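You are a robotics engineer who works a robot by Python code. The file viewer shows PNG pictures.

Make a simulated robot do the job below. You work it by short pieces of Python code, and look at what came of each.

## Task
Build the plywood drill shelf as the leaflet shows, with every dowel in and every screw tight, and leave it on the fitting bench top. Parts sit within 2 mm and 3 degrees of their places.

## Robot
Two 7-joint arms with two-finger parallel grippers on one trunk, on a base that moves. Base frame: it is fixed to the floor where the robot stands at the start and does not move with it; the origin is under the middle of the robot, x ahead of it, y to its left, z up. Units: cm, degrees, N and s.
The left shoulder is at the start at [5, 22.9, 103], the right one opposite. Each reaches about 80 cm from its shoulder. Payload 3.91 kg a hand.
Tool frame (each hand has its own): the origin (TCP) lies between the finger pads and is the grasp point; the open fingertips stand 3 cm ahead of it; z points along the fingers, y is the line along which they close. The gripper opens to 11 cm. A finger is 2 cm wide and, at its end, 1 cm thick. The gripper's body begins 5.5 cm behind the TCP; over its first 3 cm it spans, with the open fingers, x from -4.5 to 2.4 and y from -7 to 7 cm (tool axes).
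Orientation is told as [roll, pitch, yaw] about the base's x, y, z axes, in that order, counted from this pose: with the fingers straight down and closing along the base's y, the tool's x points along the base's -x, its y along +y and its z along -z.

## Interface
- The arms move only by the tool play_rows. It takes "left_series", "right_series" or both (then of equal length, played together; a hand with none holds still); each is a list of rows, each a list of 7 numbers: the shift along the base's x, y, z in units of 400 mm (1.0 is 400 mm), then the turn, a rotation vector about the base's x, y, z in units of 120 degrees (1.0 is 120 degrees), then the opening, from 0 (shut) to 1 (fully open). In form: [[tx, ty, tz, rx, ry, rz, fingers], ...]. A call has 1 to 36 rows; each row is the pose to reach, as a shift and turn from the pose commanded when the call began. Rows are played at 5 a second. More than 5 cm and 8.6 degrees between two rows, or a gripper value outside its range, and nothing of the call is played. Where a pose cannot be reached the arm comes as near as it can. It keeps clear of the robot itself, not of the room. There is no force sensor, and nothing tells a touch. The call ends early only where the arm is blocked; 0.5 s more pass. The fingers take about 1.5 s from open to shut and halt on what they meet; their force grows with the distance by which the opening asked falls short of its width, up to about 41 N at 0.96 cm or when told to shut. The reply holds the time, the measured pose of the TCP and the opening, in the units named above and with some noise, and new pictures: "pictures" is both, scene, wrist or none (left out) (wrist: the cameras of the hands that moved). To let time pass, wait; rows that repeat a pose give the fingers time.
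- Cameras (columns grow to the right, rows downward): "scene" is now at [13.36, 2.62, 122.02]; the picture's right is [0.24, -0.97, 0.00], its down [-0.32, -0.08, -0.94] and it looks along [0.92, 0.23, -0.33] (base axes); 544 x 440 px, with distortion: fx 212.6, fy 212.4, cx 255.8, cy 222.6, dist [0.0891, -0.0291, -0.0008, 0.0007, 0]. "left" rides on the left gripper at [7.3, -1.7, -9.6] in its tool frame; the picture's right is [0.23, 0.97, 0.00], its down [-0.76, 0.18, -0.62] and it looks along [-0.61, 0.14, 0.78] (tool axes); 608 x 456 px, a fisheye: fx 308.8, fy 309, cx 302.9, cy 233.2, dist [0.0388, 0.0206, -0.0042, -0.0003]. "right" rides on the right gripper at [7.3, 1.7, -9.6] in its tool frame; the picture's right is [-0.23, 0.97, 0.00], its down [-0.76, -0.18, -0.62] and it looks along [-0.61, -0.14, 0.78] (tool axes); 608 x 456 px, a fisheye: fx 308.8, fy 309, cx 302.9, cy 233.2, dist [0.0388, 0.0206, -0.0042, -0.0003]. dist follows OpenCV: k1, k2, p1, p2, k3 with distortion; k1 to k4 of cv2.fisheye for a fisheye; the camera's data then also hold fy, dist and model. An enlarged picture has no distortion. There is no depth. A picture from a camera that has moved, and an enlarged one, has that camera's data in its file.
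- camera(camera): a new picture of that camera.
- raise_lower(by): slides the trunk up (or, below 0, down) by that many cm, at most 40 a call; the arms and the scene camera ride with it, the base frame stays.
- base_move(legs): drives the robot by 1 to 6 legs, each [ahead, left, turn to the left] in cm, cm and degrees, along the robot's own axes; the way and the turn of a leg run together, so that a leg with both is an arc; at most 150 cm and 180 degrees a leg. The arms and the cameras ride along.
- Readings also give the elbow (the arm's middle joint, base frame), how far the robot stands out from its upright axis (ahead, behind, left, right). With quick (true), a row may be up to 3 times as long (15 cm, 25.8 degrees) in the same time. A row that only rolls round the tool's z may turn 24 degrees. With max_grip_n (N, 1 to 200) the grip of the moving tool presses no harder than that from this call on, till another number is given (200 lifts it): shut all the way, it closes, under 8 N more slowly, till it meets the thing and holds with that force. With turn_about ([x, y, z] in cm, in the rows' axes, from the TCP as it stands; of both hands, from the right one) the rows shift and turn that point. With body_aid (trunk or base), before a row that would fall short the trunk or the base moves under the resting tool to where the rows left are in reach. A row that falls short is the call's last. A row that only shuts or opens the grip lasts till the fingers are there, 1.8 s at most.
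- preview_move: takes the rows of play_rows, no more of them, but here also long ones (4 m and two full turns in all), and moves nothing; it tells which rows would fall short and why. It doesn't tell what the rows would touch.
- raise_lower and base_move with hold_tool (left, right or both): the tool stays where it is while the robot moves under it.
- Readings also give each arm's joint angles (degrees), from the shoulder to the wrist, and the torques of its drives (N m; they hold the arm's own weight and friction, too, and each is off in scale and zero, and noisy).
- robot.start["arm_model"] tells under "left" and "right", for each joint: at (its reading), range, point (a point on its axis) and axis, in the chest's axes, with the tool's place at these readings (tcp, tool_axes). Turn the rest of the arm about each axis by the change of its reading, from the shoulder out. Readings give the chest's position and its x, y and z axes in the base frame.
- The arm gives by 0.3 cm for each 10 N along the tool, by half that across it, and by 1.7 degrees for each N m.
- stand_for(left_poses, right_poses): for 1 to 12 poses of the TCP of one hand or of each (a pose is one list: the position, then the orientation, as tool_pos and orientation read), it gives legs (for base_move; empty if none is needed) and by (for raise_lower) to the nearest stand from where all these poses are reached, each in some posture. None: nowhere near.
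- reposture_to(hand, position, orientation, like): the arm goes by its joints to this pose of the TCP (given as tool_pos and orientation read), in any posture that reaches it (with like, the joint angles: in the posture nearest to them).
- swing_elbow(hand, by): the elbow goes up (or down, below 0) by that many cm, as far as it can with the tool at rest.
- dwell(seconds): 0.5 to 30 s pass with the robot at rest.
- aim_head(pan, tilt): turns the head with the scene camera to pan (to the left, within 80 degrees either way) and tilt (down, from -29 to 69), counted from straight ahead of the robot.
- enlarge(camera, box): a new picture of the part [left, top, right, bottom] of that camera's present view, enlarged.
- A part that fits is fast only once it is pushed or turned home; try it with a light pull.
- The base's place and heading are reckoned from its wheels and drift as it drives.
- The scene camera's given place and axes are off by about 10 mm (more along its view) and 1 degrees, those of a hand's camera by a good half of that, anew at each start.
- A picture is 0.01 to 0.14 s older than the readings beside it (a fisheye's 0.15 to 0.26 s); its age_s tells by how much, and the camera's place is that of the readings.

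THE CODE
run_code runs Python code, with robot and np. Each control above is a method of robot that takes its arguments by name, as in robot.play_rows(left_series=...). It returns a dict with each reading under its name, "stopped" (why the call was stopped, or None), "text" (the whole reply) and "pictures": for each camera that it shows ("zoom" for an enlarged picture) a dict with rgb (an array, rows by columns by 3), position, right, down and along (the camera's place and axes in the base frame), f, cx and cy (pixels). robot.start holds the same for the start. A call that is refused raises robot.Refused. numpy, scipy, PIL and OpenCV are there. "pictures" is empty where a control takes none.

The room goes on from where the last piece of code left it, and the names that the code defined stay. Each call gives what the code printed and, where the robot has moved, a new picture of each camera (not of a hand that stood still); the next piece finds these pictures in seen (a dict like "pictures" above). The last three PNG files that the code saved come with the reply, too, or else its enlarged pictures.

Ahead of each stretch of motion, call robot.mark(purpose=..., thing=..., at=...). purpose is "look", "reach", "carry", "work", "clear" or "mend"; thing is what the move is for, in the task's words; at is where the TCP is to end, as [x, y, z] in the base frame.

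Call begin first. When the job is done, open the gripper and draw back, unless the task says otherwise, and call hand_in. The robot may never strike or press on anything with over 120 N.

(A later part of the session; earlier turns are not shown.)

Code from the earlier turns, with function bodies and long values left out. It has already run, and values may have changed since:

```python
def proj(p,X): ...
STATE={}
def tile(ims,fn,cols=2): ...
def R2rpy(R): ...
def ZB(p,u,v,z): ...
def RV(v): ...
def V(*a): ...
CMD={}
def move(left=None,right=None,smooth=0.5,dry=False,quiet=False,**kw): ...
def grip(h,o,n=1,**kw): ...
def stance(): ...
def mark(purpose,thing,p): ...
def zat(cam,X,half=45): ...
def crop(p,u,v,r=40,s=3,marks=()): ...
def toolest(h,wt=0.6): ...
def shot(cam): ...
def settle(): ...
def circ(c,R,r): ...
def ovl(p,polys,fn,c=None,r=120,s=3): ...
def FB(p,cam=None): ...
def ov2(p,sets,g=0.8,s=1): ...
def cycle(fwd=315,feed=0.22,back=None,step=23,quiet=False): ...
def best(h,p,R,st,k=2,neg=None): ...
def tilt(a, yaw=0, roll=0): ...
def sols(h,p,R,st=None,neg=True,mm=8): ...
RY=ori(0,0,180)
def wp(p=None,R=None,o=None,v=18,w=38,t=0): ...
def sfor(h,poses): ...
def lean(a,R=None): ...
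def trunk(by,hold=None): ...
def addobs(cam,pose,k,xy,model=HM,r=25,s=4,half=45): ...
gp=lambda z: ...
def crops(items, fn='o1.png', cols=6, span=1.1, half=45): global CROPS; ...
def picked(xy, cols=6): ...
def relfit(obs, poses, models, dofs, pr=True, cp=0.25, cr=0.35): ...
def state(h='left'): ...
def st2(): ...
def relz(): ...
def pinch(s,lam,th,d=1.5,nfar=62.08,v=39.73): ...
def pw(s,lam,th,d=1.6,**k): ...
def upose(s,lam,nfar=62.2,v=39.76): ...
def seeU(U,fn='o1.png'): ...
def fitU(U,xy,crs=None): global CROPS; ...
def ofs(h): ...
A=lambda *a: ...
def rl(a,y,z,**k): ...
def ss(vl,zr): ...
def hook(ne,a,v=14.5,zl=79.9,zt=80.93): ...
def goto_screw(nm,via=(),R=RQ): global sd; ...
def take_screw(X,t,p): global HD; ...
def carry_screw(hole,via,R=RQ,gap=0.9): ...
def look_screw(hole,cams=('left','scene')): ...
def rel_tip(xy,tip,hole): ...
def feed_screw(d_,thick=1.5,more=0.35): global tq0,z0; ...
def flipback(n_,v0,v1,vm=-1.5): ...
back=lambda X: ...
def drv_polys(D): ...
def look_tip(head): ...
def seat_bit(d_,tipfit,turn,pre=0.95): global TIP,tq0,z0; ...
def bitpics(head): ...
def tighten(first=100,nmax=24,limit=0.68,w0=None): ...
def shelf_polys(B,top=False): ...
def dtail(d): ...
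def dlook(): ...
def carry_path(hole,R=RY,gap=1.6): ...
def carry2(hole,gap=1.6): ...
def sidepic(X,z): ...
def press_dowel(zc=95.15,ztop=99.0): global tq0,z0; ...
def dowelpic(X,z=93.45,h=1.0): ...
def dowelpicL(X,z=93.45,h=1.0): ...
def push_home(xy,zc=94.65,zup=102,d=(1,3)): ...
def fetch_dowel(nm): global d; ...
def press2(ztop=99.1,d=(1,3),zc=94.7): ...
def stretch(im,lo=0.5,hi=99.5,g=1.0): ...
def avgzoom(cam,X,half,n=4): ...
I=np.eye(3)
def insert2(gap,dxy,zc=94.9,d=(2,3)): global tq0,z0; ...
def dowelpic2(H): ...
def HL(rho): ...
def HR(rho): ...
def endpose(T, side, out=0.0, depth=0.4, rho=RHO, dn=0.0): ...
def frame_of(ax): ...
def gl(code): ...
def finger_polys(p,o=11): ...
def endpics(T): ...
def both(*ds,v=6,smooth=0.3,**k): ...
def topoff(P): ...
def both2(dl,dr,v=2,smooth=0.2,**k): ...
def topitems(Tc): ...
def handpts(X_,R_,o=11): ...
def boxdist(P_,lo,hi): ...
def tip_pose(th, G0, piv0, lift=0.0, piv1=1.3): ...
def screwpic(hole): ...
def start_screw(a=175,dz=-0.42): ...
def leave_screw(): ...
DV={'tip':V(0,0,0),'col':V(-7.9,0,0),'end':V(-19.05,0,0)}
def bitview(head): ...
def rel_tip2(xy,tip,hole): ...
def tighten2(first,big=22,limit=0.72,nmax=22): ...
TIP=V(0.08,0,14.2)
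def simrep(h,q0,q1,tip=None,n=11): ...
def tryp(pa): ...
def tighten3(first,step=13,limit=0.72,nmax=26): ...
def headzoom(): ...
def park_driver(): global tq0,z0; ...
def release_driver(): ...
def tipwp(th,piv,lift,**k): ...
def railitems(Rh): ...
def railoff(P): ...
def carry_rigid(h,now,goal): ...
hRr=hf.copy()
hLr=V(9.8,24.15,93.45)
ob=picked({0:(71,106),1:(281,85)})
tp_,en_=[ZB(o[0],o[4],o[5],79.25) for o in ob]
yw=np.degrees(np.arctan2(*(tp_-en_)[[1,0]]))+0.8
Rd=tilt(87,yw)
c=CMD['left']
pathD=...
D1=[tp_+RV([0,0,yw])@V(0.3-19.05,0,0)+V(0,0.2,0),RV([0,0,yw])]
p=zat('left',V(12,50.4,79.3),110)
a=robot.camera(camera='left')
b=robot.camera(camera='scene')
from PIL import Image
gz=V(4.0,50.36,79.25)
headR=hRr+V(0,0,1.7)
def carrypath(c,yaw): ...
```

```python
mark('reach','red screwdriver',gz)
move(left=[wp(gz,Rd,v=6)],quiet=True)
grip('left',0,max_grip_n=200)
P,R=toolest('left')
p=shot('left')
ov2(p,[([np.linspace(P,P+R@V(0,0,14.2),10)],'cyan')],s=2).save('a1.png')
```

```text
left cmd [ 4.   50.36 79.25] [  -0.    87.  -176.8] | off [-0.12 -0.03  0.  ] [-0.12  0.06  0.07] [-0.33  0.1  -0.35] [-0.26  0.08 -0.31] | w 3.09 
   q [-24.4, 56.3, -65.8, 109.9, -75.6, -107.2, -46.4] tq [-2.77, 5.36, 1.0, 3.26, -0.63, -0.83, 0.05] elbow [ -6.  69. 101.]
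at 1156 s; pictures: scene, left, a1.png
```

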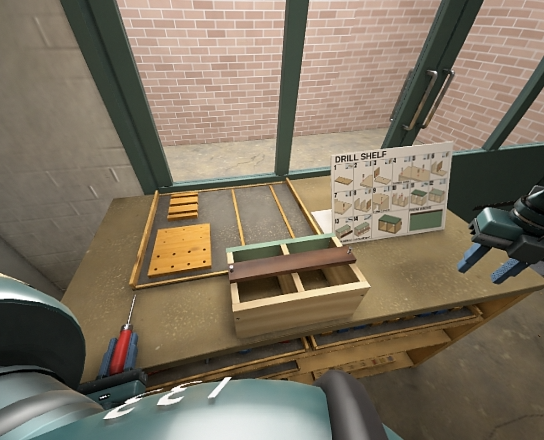

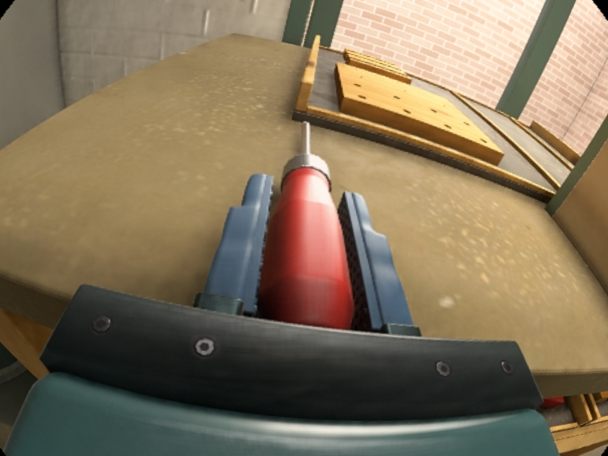

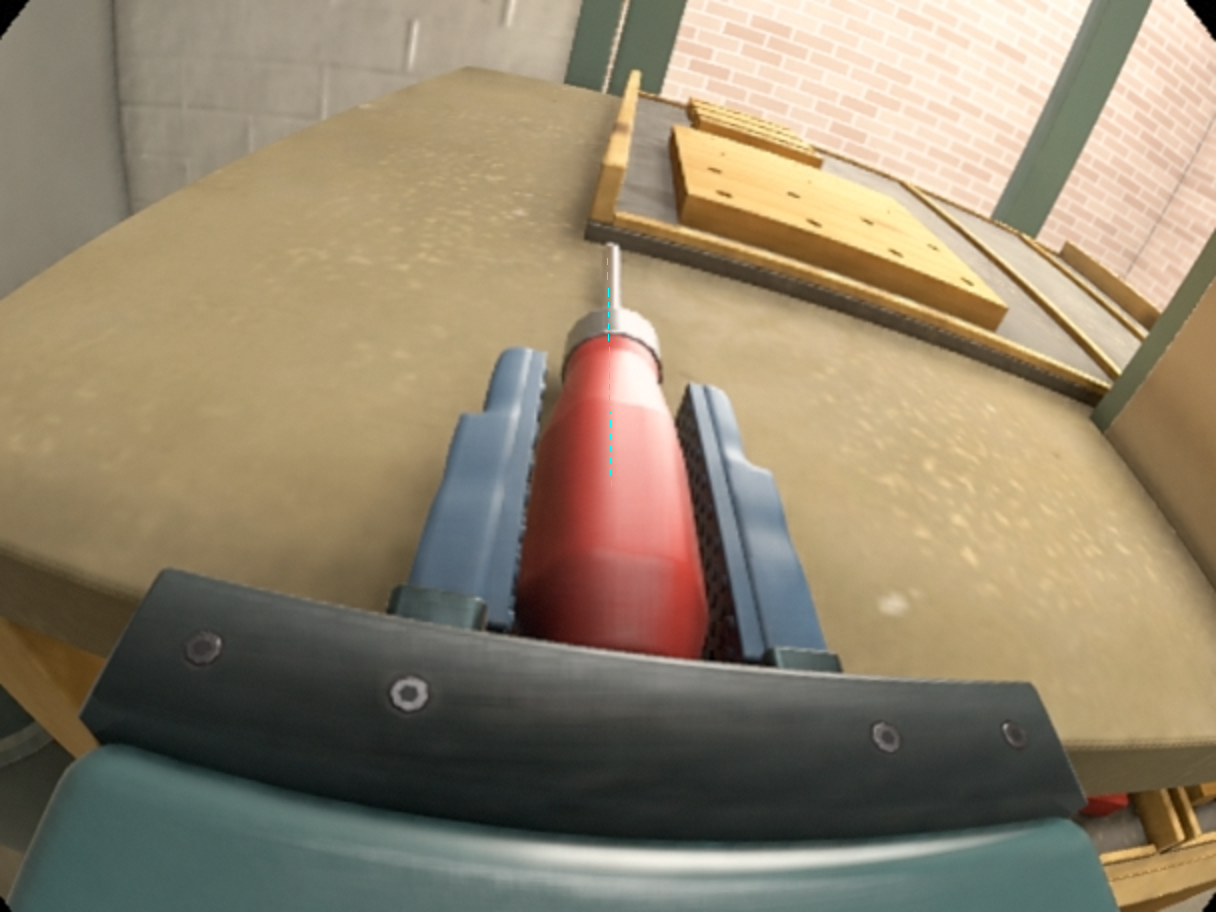

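```python
TIP=V(0.05,0,14.2)
c=CMD['left'][0]
pa=carrypath(c,30); print(tryp(pa))
mark('carry','red screwdriver',headR+V(0,0,15.3))
move(left=pa)
tip=look_tip(headR); bitview(headR); print(tip)
```

```text
(28, 'every row is in reach')
left cmd [  9.86  -4.36 110.39] [   0.    0. -150.] | off [-0.1  -0.15 -0.05] [-0.04 -0.12 -0.15] [ 0.05 -0.07  0.14] [ 0.05 -0.09  0.18] | w 3.09 
   q [98.7, -3.8, -82.4, 56.1, 93.3, -100.6, -56.5] tq [18.52, 1.19, 4.6, 0.19, -0.01, 0.06, 0.11] elbow [ 10.  25. 124.]
[ 9.87 -4.4  96.13]
at 1162 s; pictures: scene, left, o1.png, o2.png
```

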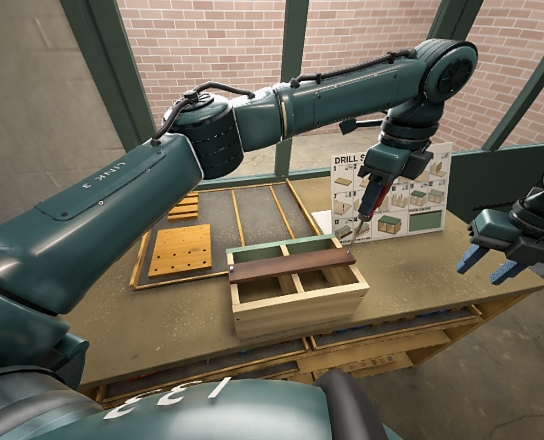

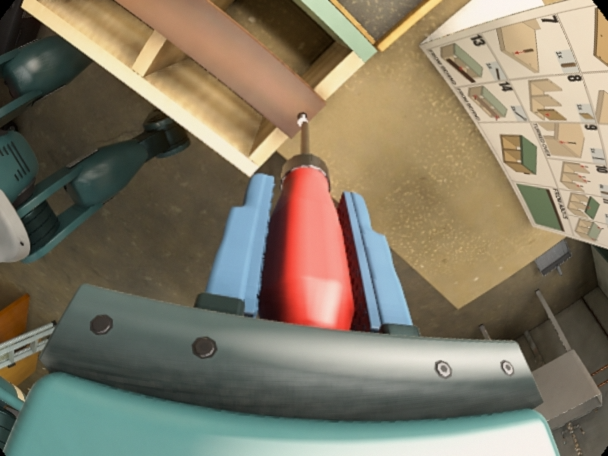

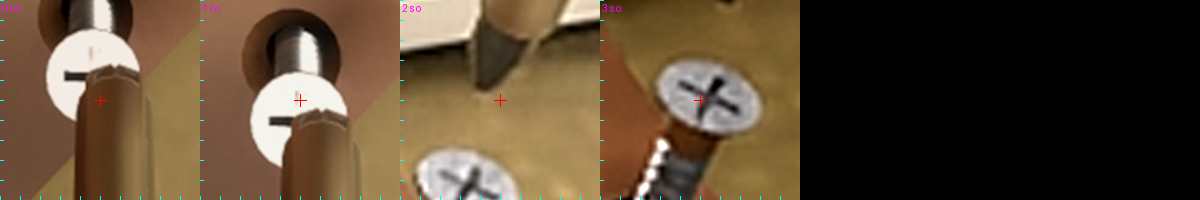

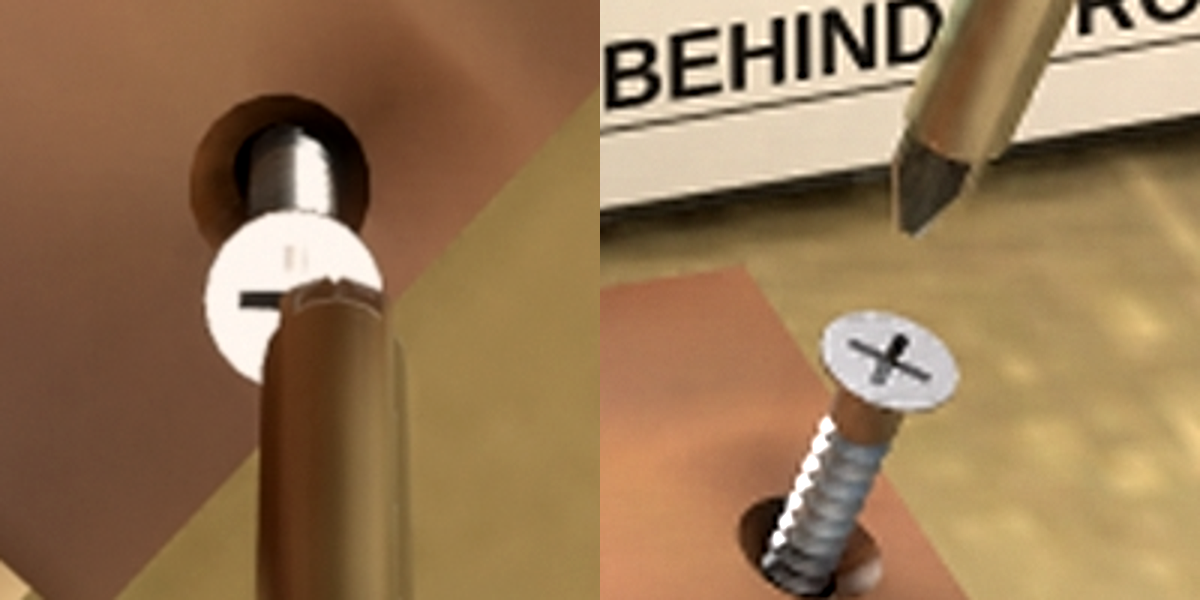

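```python
P_,R_=toolest('left'); T_=P_+R_@TIP
a=zat('left',T_+V(0,0,0.3),30); b=zat('scene',T_,12)
tile([stretch(crop(a,*proj(FB(a),T_+V(0,0,0.2))[0],100,3)),stretch(crop(b,*proj(FB(b),T_)[0],100,3))],'o2.png')
```

```text
at 1162 s; pictures: o2.png
```

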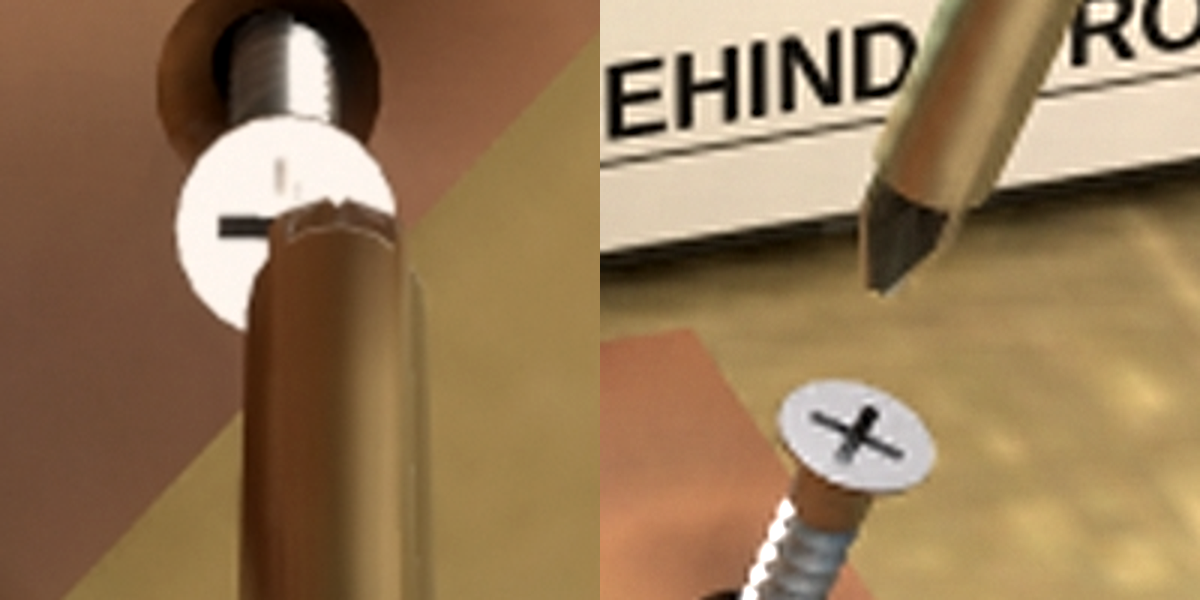

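```python
d_,tf,hf=rel_tip2({0:(113,80),1:(299,121),2:(484,92),3:(710,97)},tip,headR); print(tf,hf)
```

```text
tip [10.04 -4.39 96.04] [0. 0. 0.]
hole [ 9.77 -4.41 95.2 ] [0. 0. 0.]
{'left': array([-0.  , -0.  , -0.  , -0.03,  0.02,  0.01]), 'scene': array([ 0.  ,  0.  ,  0.  ,  0.03, -0.02, -0.  ])}
[('lo', (0.1, 0.2)), ('lo', (-0.1, -0.2)), ('so', (-0.2, 0.0)), ('so', (0.2, -0.0))]
hole minus tip [-0.27 -0.02 -0.84]
[10.04 -4.39 96.04] [ 9.77 -4.41 95.2 ]
at 1162 s; pictures: none, as the robot has not moved
```

```python
seat_bit(d_,tf,45,pre=1.0); bitpics(hf)
```

```text
TIP [ 0.2   0.07 14.29]
F [  0.1  -1.8 -14.2] M [ 0.39  0.29 -0.13] hand down 1.10 off [-0.04 -0.01  0.68] [-0.4 -0.2  0.1] w 3.04
q7 -11.1
at 1165 s; pictures: scene, left, o1.png
```

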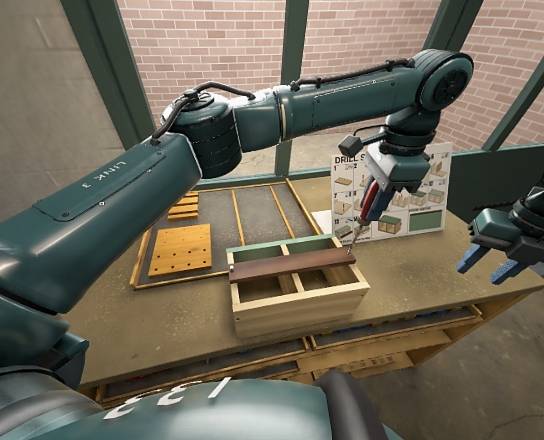

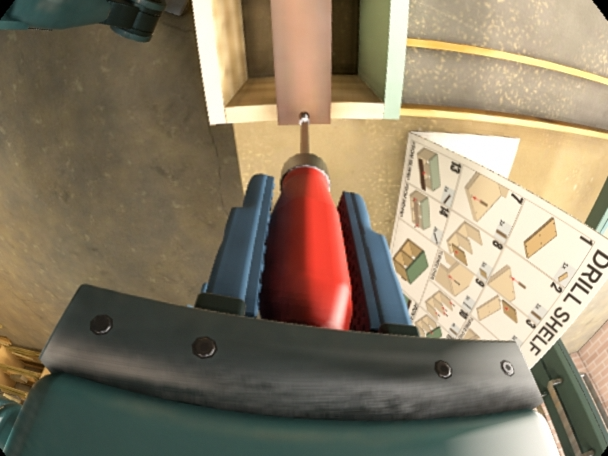

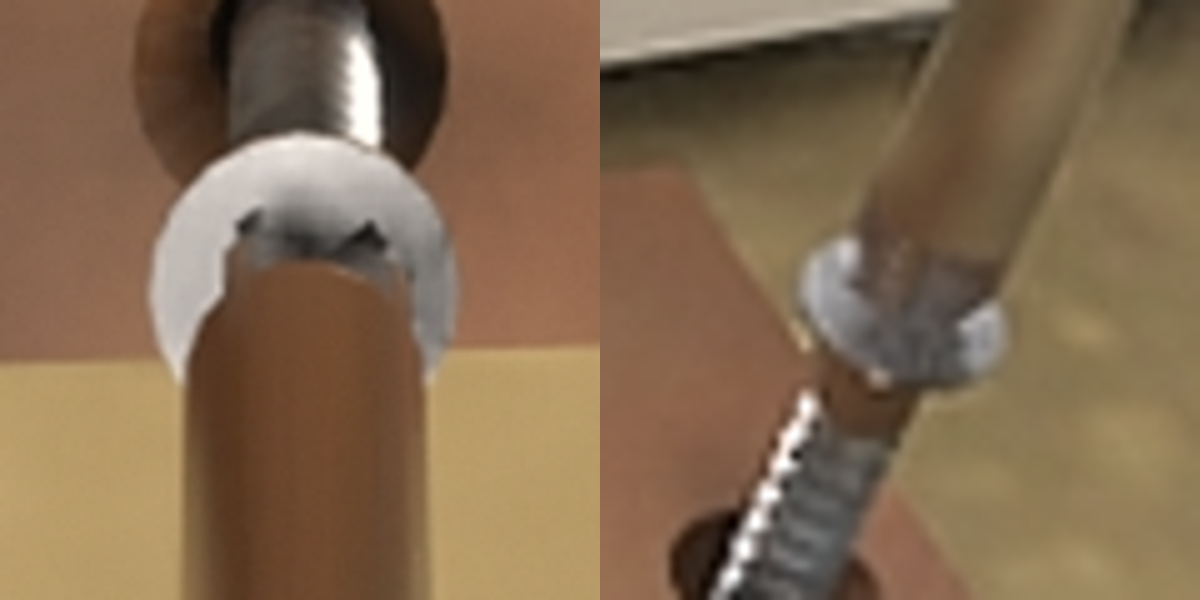

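```python
mark('work','right rail screw',CMD['left'][0]-V(0,0,1.7))
cycle(fwd=146,feed=0.2,back=0)
for i in range(2): cycle(fwd=315,feed=0.2)
bitpics(hf-V(0,0,0.4))
```

```text
t 1167.3 z 109.16 off [-0.04  0.06  0.81] turn lag 0.4 q7 -156.6 tq7 -0.1 w 3.04
t 1173.6 z 109.02 off [-0.16  0.04  0.87] turn lag 0.3 q7 -156.5 tq7 -0.12 w 3.02
t 1179.6 z 108.86 off [-0.04 -0.    0.91] turn lag 0.4 q7 -157.1 tq7 -0.14 w 3.02
at 1180 s; pictures: scene, left, o1.png
```

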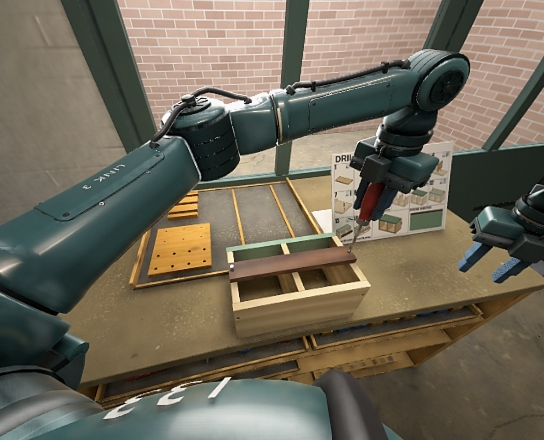

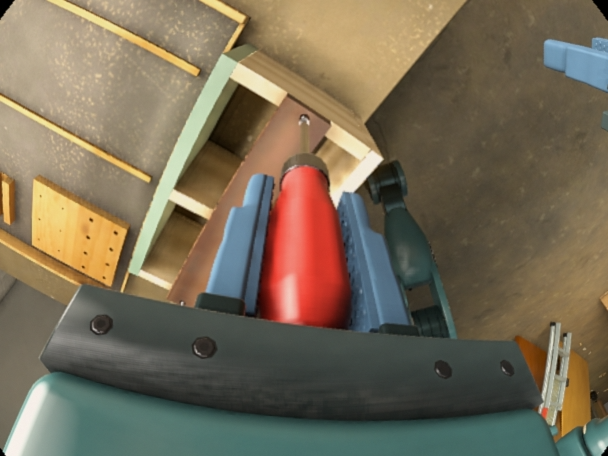

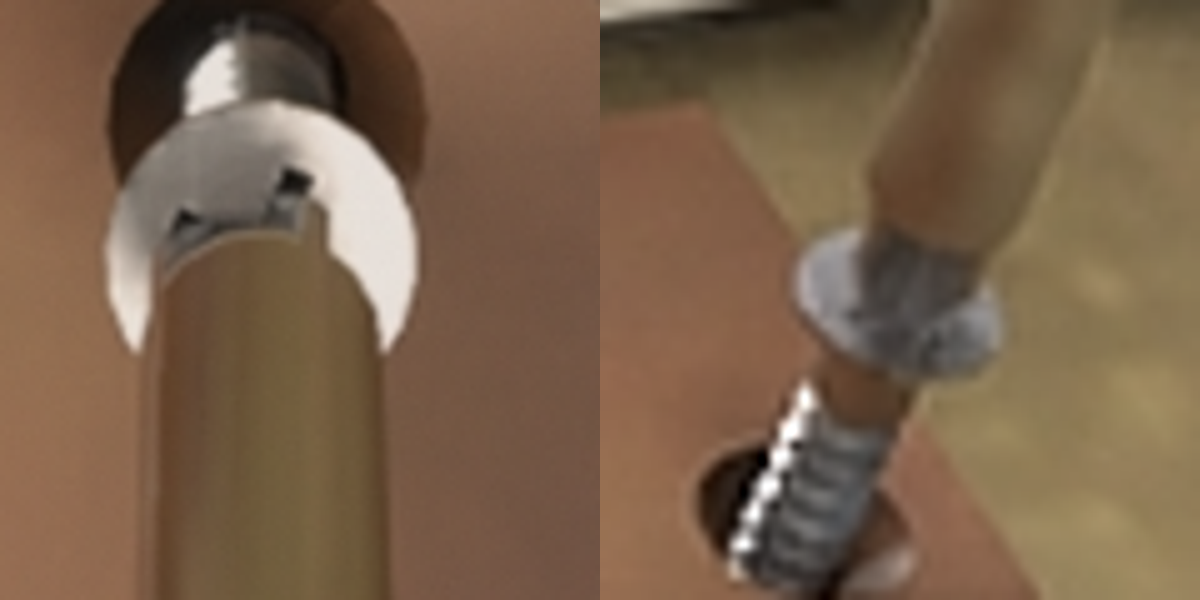

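```python
for i in range(7): cycle(fwd=315,feed=0.18)
bitpics(hRr+V(0,0,0.3))
```

```text
t 1185.5 z 108.67 off [-0.11  0.03  0.9 ] turn lag 0.6 q7 -156.9 tq7 -0.2 w 3.02
t 1191.6 z 108.51 off [-0.    0.01  0.92] turn lag 0.4 q7 -157.1 tq7 -0.18 w 3.02
t 1197.5 z 108.30 off [-0.05  0.02  0.89] turn lag 0.9 q7 -156.3 tq7 -0.27 w 3.01
t 1203.6 z 108.20 off [-0.06 -0.02  0.97] turn lag 0.5 q7 -157.5 tq7 -0.33 w 2.96
t 1209.6 z 108.03 off [-0.02 -0.03  0.97] turn lag 1.0 q7 -156.5 tq7 -0.35 w 2.96
t 1215.7 z 107.81 off [-0.14 -0.02  0.94] turn lag 0.7 q7 -156.9 tq7 -0.27 w 2.91
t 1221.9 z 107.68 off [-0.15 -0.02  0.99] turn lag 0.8 q7 -157.0 tq7 -0.29 w 2.84
at 1222 s; pictures: scene, left, o1.png
```

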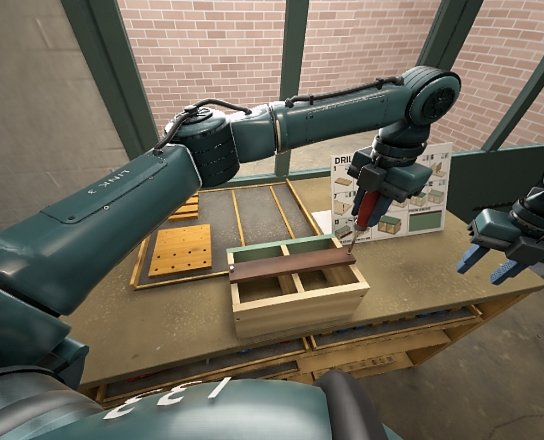

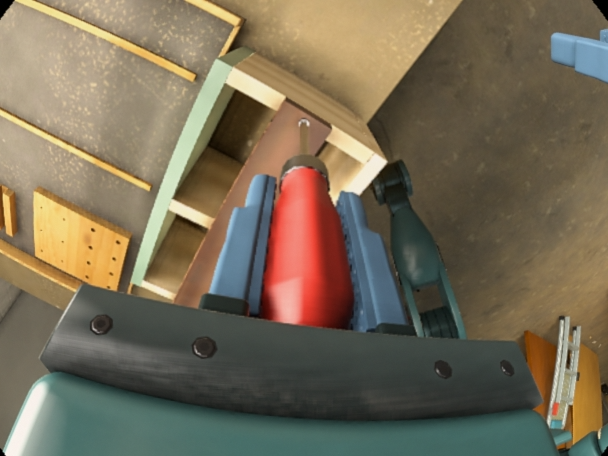

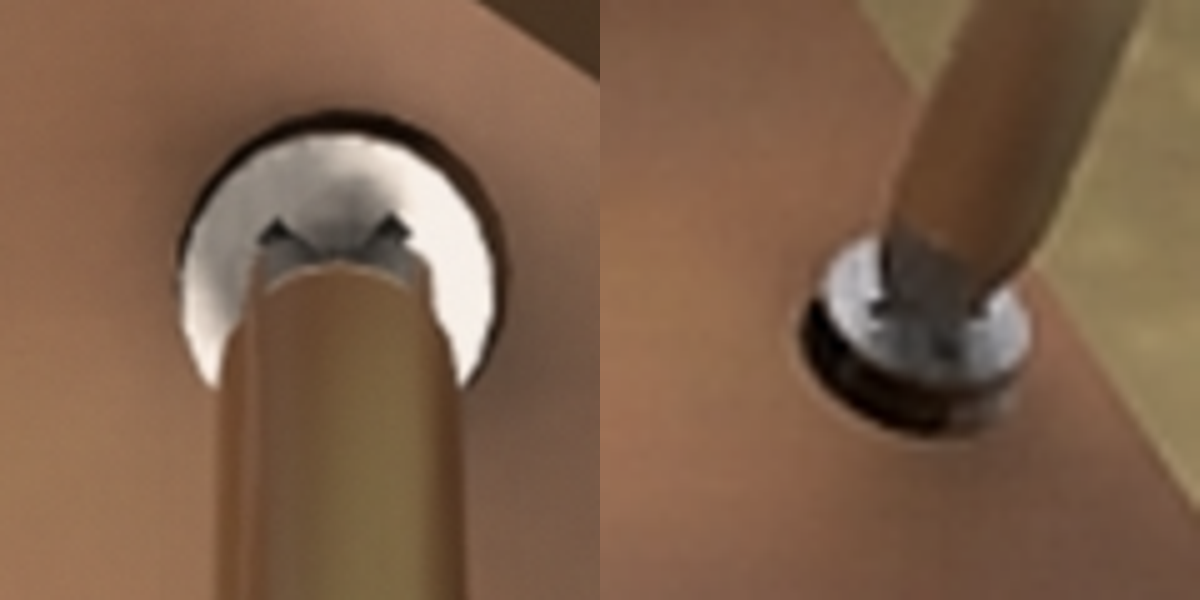

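```python
cycle(fwd=315,feed=0.2)
bitpics(hRr+V(0,0,0.15))
```

```text
t 1228.0 z 107.48 off [-0.14 -0.08  0.99] turn lag 1.2 q7 -156.6 tq7 -0.38 w 2.79
at 1228 s; pictures: scene, o1.png
```

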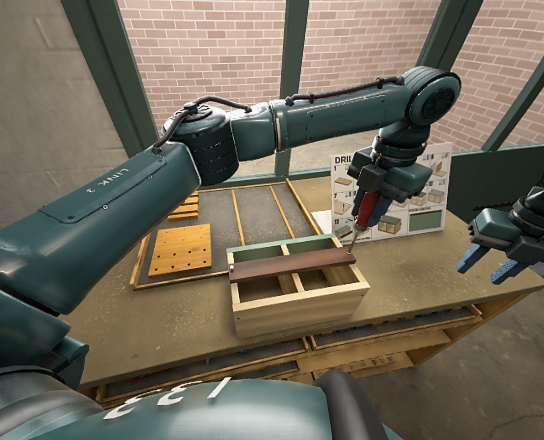

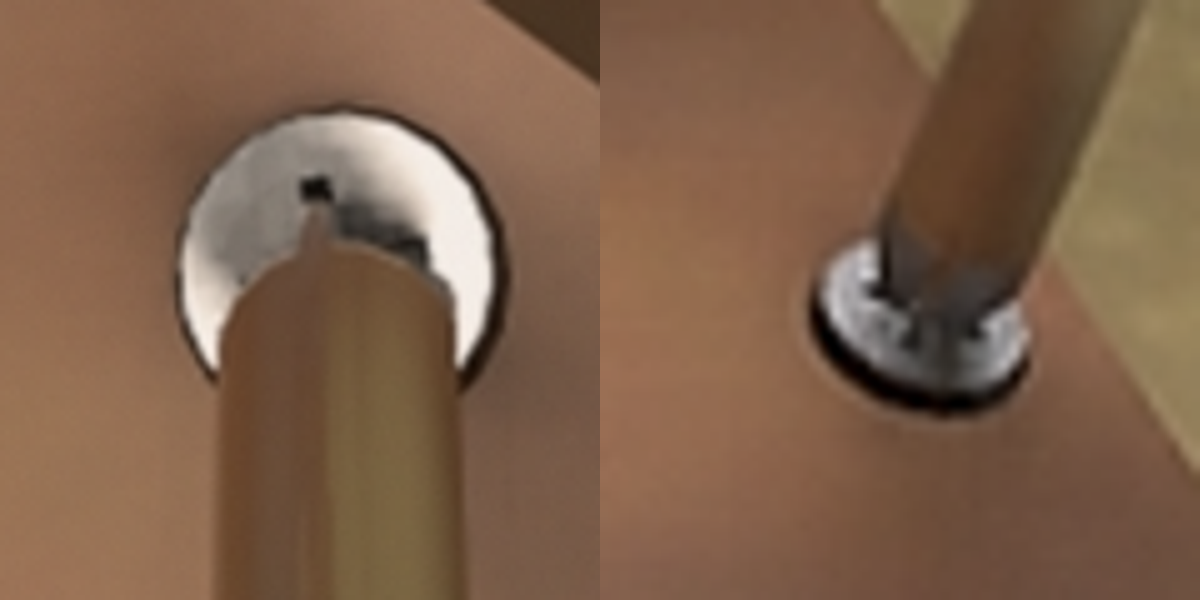

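```python
def tighten4(first,step=14,limit=0.74,nmax=24,feed=0.1):
    if first: cycle(fwd=first,feed=feed)
    for i in range(nmax):
        t=-STATE['left_joint torques'][6]; w=STATE['left_width']; q7=STATE['left_joint angles'][6]
        if t>=limit and w<2.76: print('TIGHT',t); return True
        if t>=0.9: print('HIGH',t,w); return False
        st=step if t<0.5 else (8 if w>2.76 else 4)
        if q7-st>-163: cycle(fwd=st,feed=0.007 if w<2.76 else 0.015,back=0,step=23)
        else: cycle(fwd=st+6,feed=0.004,back=138,step=23)
    return False
ok=tighten4(161)
bitpics(hRr)
```

```text
t 1232.5 z 107.38 off [-0.01 -0.    0.99] turn lag 1.3 q7 -3.2 tq7 -0.44 w 2.7
t 1233.1 z 107.36 off [-0.03 -0.05  0.97] turn lag 1.0 q7 -17.2 tq7 -0.37 w 2.7
t 1233.8 z 107.34 off [-0.05 -0.13  0.97] turn lag 1.2 q7 -31.2 tq7 -0.39 w 2.7
t 1234.5 z 107.36 off [-0.08 -0.07  0.99] turn lag 0.8 q7 -45.3 tq7 -0.34 w 2.7
t 1235.2 z 107.31 off [-0.17 -0.01  0.94] turn lag 1.3 q7 -58.5 tq7 -0.49 w 2.7
t 1235.9 z 107.31 off [-0.2  -0.14  0.95] turn lag 1.3 q7 -72.9 tq7 -0.43 w 2.7
t 1236.6 z 107.31 off [-0.16 -0.09  0.96] turn lag 1.0 q7 -87.1 tq7 -0.08 w 2.71
t 1237.5 z 107.00 off [-0.04 -0.2   0.66] turn lag 0.1 q7 -101.7 tq7 0.04 w 2.7
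t 1238.1 z 106.99 off [-0.23 -0.09  0.65] turn lag 0.2 q7 -115.4 tq7 0.1 w 2.69
t 1238.7 z 106.93 off [-0.17 -0.09  0.6 ] turn lag -0.1 q7 -129.9 tq7 0.01 w 2.69
t 1239.2 z 106.92 off [-0.17 -0.07  0.6 ] turn lag 0.0 q7 -144.0 tq7 -0.03 w 2.69
t 1239.9 z 106.75 off [-0.18 -0.01  0.43] turn lag 0.2 q7 -157.9 tq7 0.06 w 2.69
t 1241.8 z 106.68 off [-0.05 -0.15  0.37] turn lag 0.9 q7 -39.3 tq7 -0.44 w 2.69
t 1242.4 z 106.97 off [-0.09 -0.05  0.66] turn lag 0.4 q7 -53.9 tq7 0.0 w 2.71
t 1243.2 z 106.98 off [-0.16 -0.12  0.69] turn lag 0.1 q7 -67.7 tq7 0.1 w 2.7
t 1243.9 z 106.87 off [-0.16 -0.02  0.58] turn lag -0.1 q7 -82.0 tq7 0.03 w 2.7
t 1244.5 z 106.92 off [-0.08 -0.02  0.64] turn lag -0.0 q7 -95.8 tq7 -0.01 w 2.7
t 1245.1 z 106.88 off [-0.14 -0.03  0.61] turn lag 0.0 q7 -110.0 tq7 0.12 w 2.7
t 1245.8 z 106.66 off [-0.21  0.04  0.4 ] turn lag 0.2 q7 -123.3 tq7 0.11 w 2.7
t 1246.4 z 106.74 off [-0.13  0.05  0.48] turn lag 1.2 q7 -137.0 tq7 -0.25 w 2.71
t 1247.4 z 106.95 off [-0.07 -0.08  0.69] turn lag 0.5 q7 -151.6 tq7 -0.1 w 2.73
t 1249.5 z 106.68 off [-0.06  0.03  0.43] turn lag 0.8 q7 -33.5 tq7 -0.97 w 2.7
TIGHT 0.97
at 1249 s; pictures: scene, left, o1.png
```

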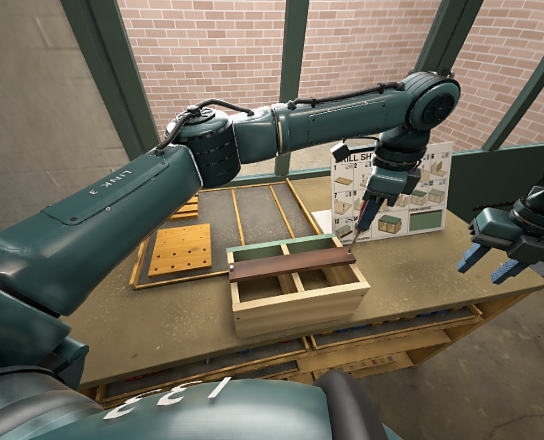

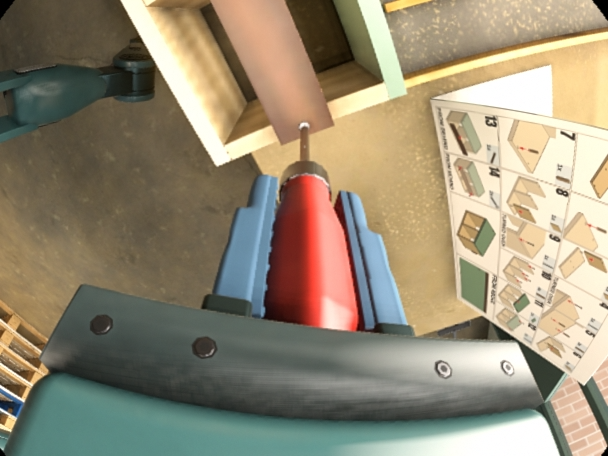

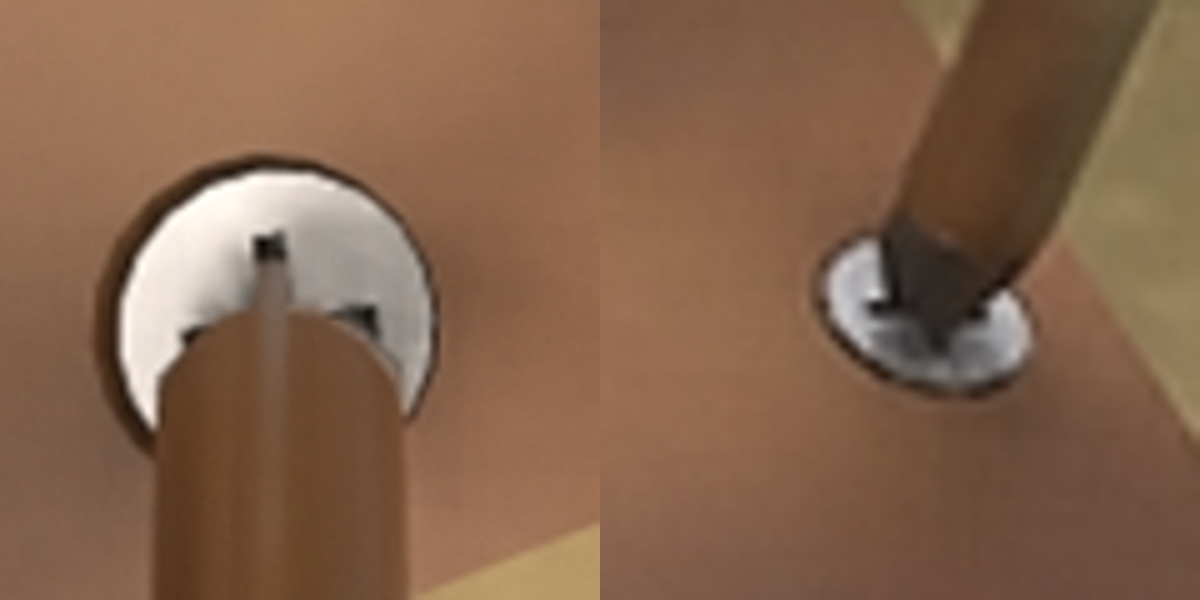

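```python
c=CMD['left']; P,R=toolest('left'); TIP=V(0.15,0.05,13.6)
headL=hLr+V(0,0,1.68)
Rv=RV([0,0,77])@RY
pa=[wp(c[0]+V(0,0,0.5),RV([0,0,3])@c[1],v=3),wp(c[0]+V(0,0,3.6),v=8),wp(V(9.8,2,111),v=16),wp(V(9.8,20,111),Rv,v=18),wp(headL+V(0,0,1.1)-Rv@TIP,v=8)]
print(tryp(pa))
for x in best('left',headL+V(0,0,14.7),Rv,stance(),k=3,neg=True): print(x[0].round(1),x[1],x[2].round(),x[3].round())
for x in sols('left',headL+V(0,0,14.7),Rv): print(x[0].round(1),x[1],x[2].round(),x[3].round())
```

```text
(16, 'every row is in reach')
30.0 70.0 [ 128.   44. -114.  114.  116.  -83.   -8.] [ 12.  54. 132.]
23.7 80.0 [ 117.   47. -101.  114.  111.  -91.   -5.] [ 14.  54. 128.]
20.6 60.0 [ 138.   40. -126.  114.  122.  -76.  -12.] [ 10.  53. 136.]
10.3 50.0 [ 146.   35. -137.  114.  129.  -69.  -17.] [  8.  52. 140.]
20.6 60.0 [ 138.   40. -126.  114.  122.  -76.  -12.] [ 10.  53. 136.]
30.0 70.0 [ 128.   44. -114.  114.  116.  -83.   -8.] [ 12.  54. 132.]
11.3 70.0 [-52. 136.  66. 114. 116. -83.  -8.] [ 12.  54. 132.]
23.7 80.0 [ 117.   47. -101.  114.  111.  -91.   -5.] [ 14.  54. 128.]
15.6 90.0 [105.  47. -86. 114. 106. -99.  -2.] [ 15.  53. 124.]
at 1249 s; pictures: scene
```

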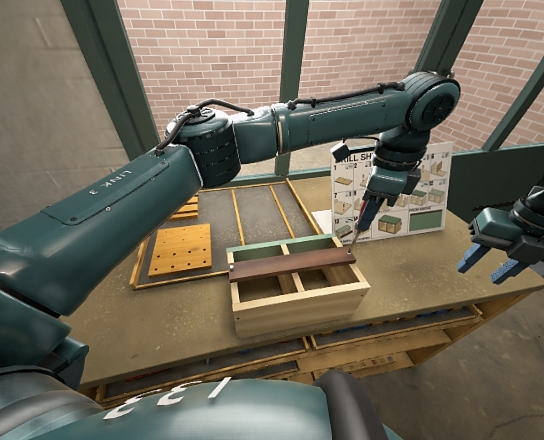

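```python
mark('carry','red screwdriver',headL+V(0,0,14.7))
move(left=pa)
tip=look_tip(headL); bitview(headL); print(tip)
b=avgzoom('scene',hRr,12) if False else zat('scene',hRr,14)
stretch(crop(b,*proj(FB(b),hRr)[0],100,4)).save('a1.png')
```

```text
left cmd [  9.72  24.02 109.83] [   0.    0. -103.] | off [-0.02  0.03 -0.12] [-0.12 -0.06 -0.11] [ 0.35  0.14 -0.18] [ 0.41  0.01 -0.12] | w 2.68 
   q [98.2, 50.2, -78.3, 121.7, 104.3, -102.6, 3.0] tq [11.19, -0.69, 4.77, -0.05, 0.04, -0.04, 0.05] elbow [ 16.  53. 122.]
[ 9.74 24.23 96.16]
at 1253 s; pictures: scene, left, o1.png, o2.png, a1.png
```

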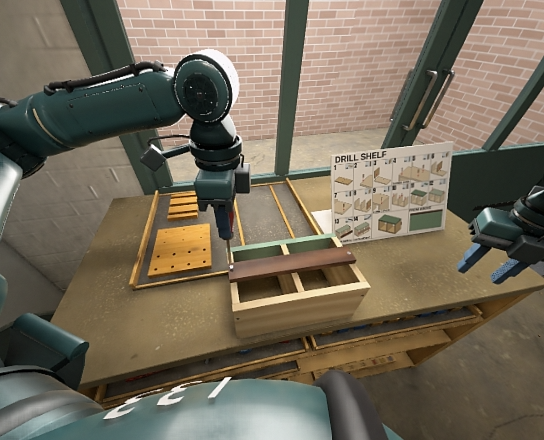

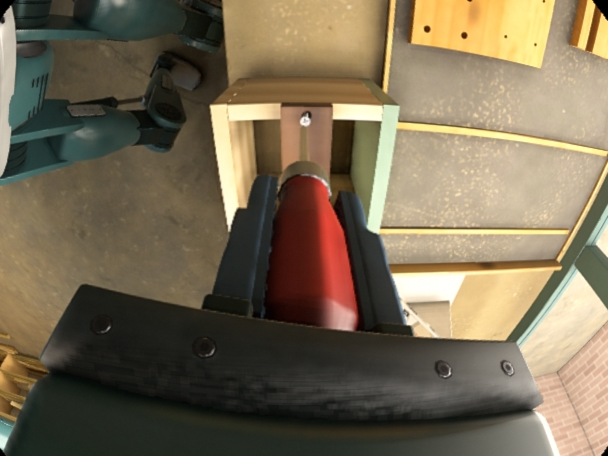

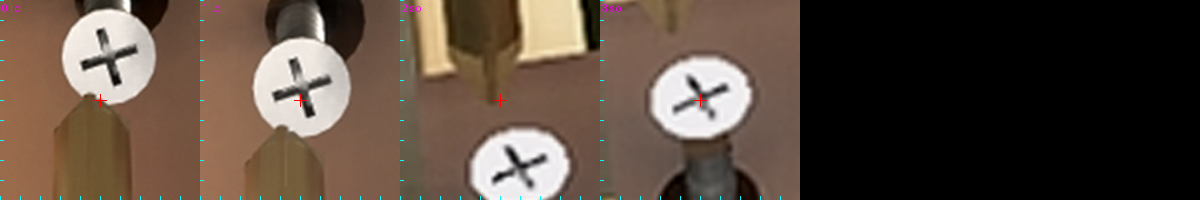

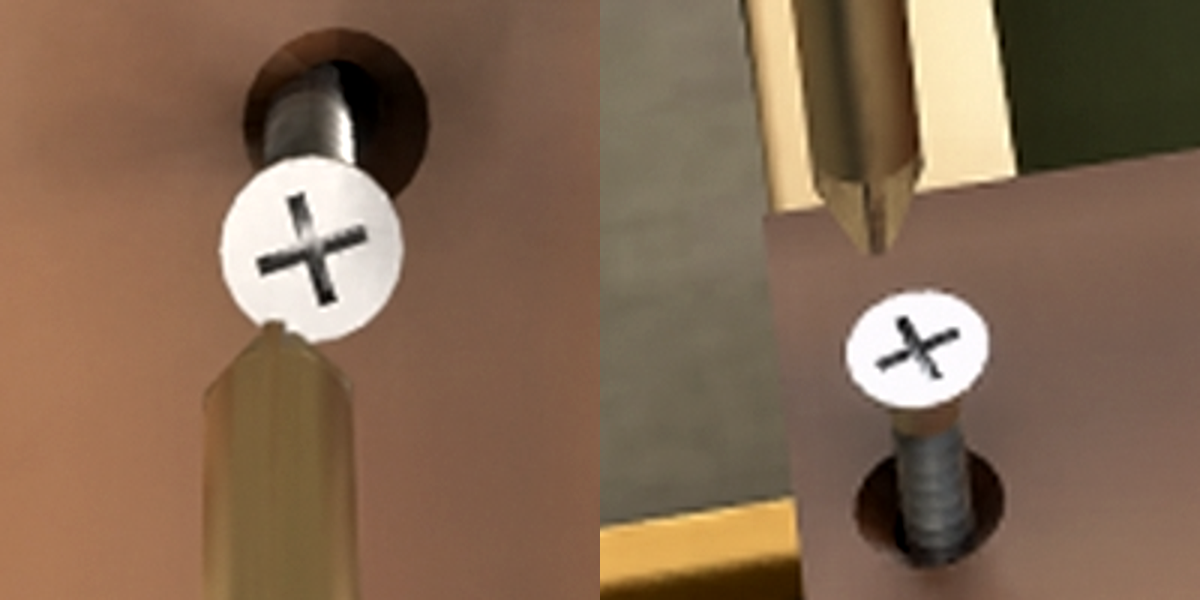

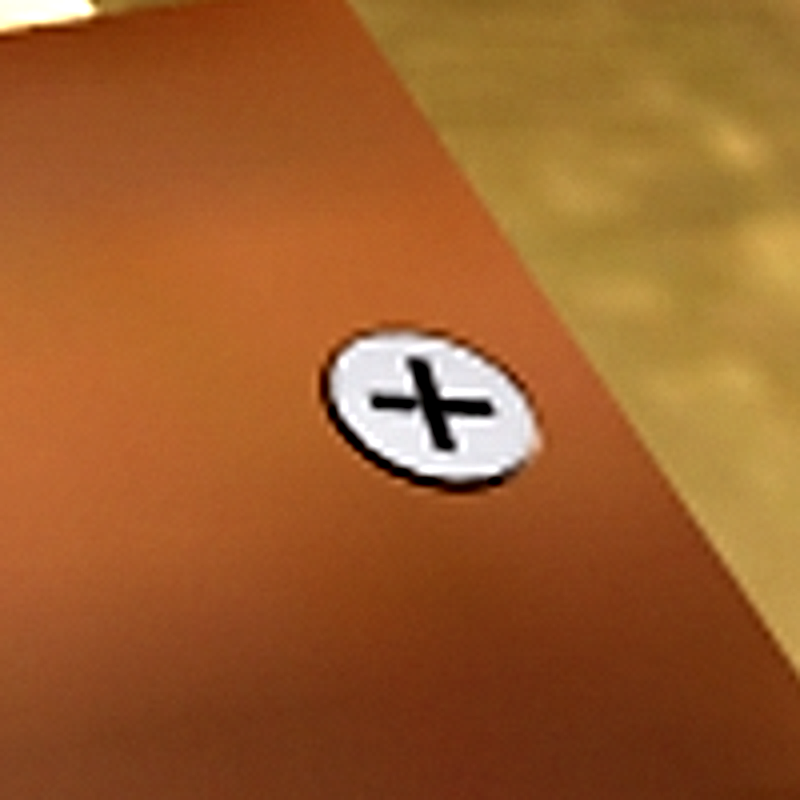

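```python
d_,tf,hf=rel_tip2({0:(92,112),1:(302,87),2:(494,103),3:(701,97)},tip,headL); print(tf,hf)
```

```text
tip [ 9.61 24.29 96.52] [0. 0. 0.]
hole [ 9.79 24.24 95.31] [0. 0. 0.]
{'left': array([ 0.04, -0.01,  0.04,  0.09,  0.01,  0.03]), 'scene': array([-0.04,  0.01, -0.04, -0.09,  0.06, -0.  ])}
[('lo', (-0.2, -0.5)), ('lo', (0.2, 0.5)), ('so', (0.4, -0.3)), ('so', (-0.4, 0.3))]
hole minus tip [ 0.19 -0.04 -1.21]
[ 9.61 24.29 96.52] [ 9.79 24.24 95.31]
at 1253 s; pictures: none, as the robot has not moved
```

```python
seat_bit(d_,tf,14,pre=1.1); bitpics(hf)
```

```text
TIP [ 0.18 -0.09 13.24]
F [  1.2  -2.  -19.3] M [0.13 0.07 0.04] hand down 1.30 off [-0.09 -0.01  0.93] [-0.  -0.   0.1] w 2.67
q7 16.5
at 1255 s; pictures: scene, left, o1.png
```

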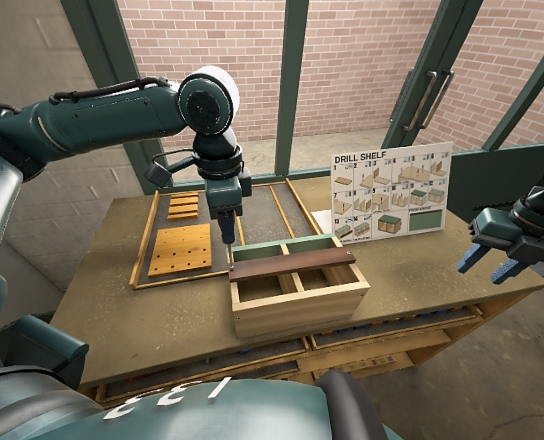

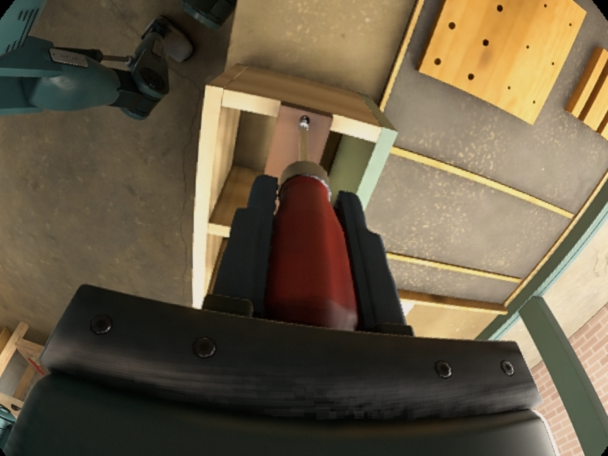

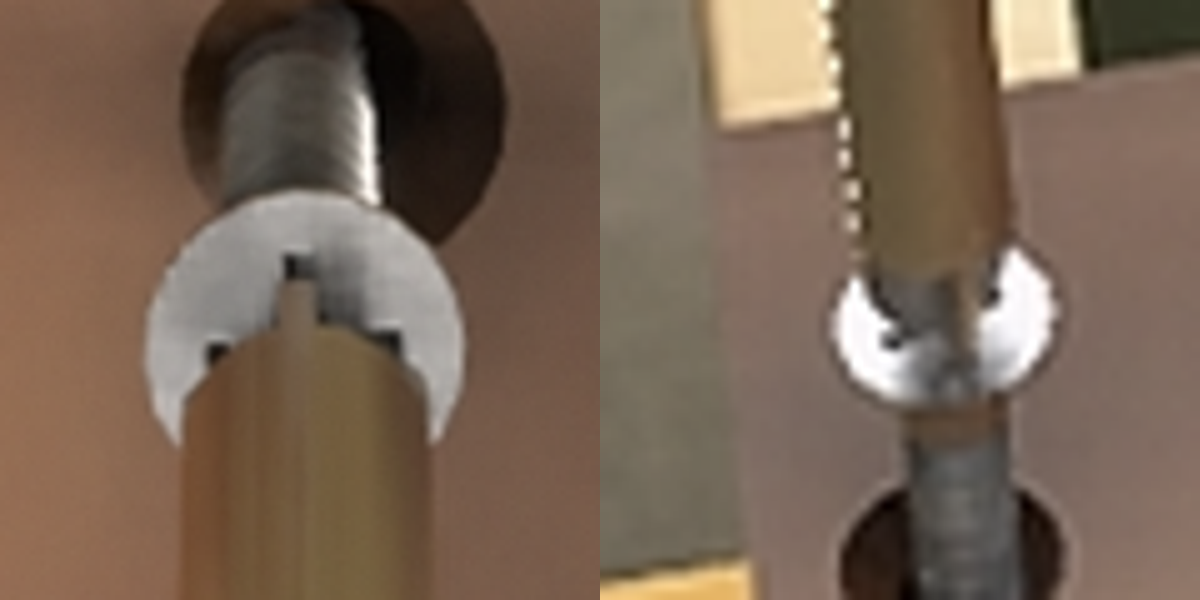

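```python
mark('work','left rail screw',CMD['left'][0]-V(0,0,1.7))
cycle(fwd=173,feed=0.1,back=0)
for i in range(2): cycle(fwd=315,feed=0.17)
bitpics(hf-V(0,0,0.5))
```

```text
t 1257.1 z 108.28 off [-0.07 -0.16  0.85] turn lag 0.3 q7 -155.2 tq7 -0.04 w 2.67
t 1263.1 z 108.16 off [-0.14 -0.08  0.9 ] turn lag 0.6 q7 -156.7 tq7 -0.09 w 2.67
t 1269.0 z 108.04 off [-0.07 -0.08  0.95] turn lag 0.6 q7 -156.6 tq7 -0.13 w 2.7
at 1269 s; pictures: scene, left, o1.png
```

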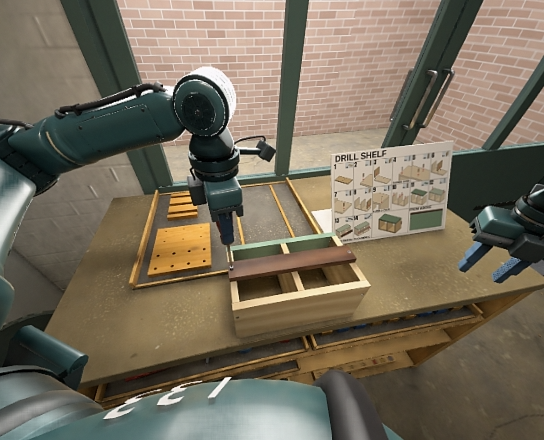

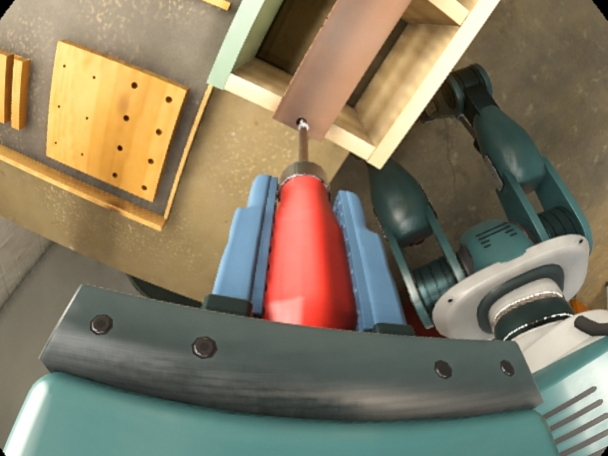

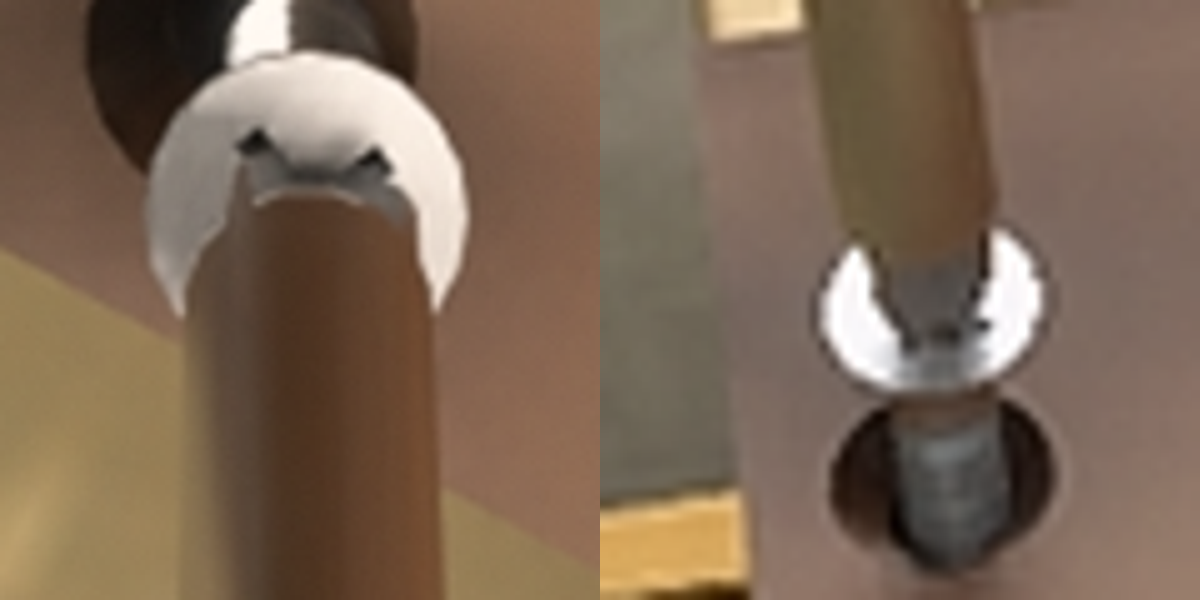

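```python
for i in range(7):
    cycle(fwd=315,feed=0.19)
    t=-STATE['left_joint torques'][6]
    if t>0.55 or t<0.03: break
bitpics(hLr+V(0,0,0.3))
```

```text
t 1275.1 z 107.84 off [-0.05 -0.15  0.94] turn lag 0.8 q7 -157.4 tq7 -0.2 w 2.7
t 1281.2 z 107.67 off [-0.15 -0.08  0.96] turn lag 0.7 q7 -156.8 tq7 -0.21 w 2.7
t 1287.3 z 107.55 off [-0.16 -0.03  1.04] turn lag 0.7 q7 -157.0 tq7 -0.23 w 2.7
t 1293.3 z 107.47 off [-0.04 -0.05  1.15] turn lag 0.7 q7 -157.3 tq7 -0.16 w 2.7
t 1299.3 z 107.23 off [-0.16 -0.07  1.09] turn lag 1.1 q7 -156.2 tq7 -0.34 w 2.7
t 1305.4 z 107.04 off [-0.14 -0.08  1.09] turn lag 0.9 q7 -157.4 tq7 -0.33 w 2.7
t 1311.5 z 106.92 off [-0.16  0.03  1.16] turn lag 1.0 q7 -156.8 tq7 -0.32 w 2.7
at 1311 s; pictures: scene, left, o1.png
```

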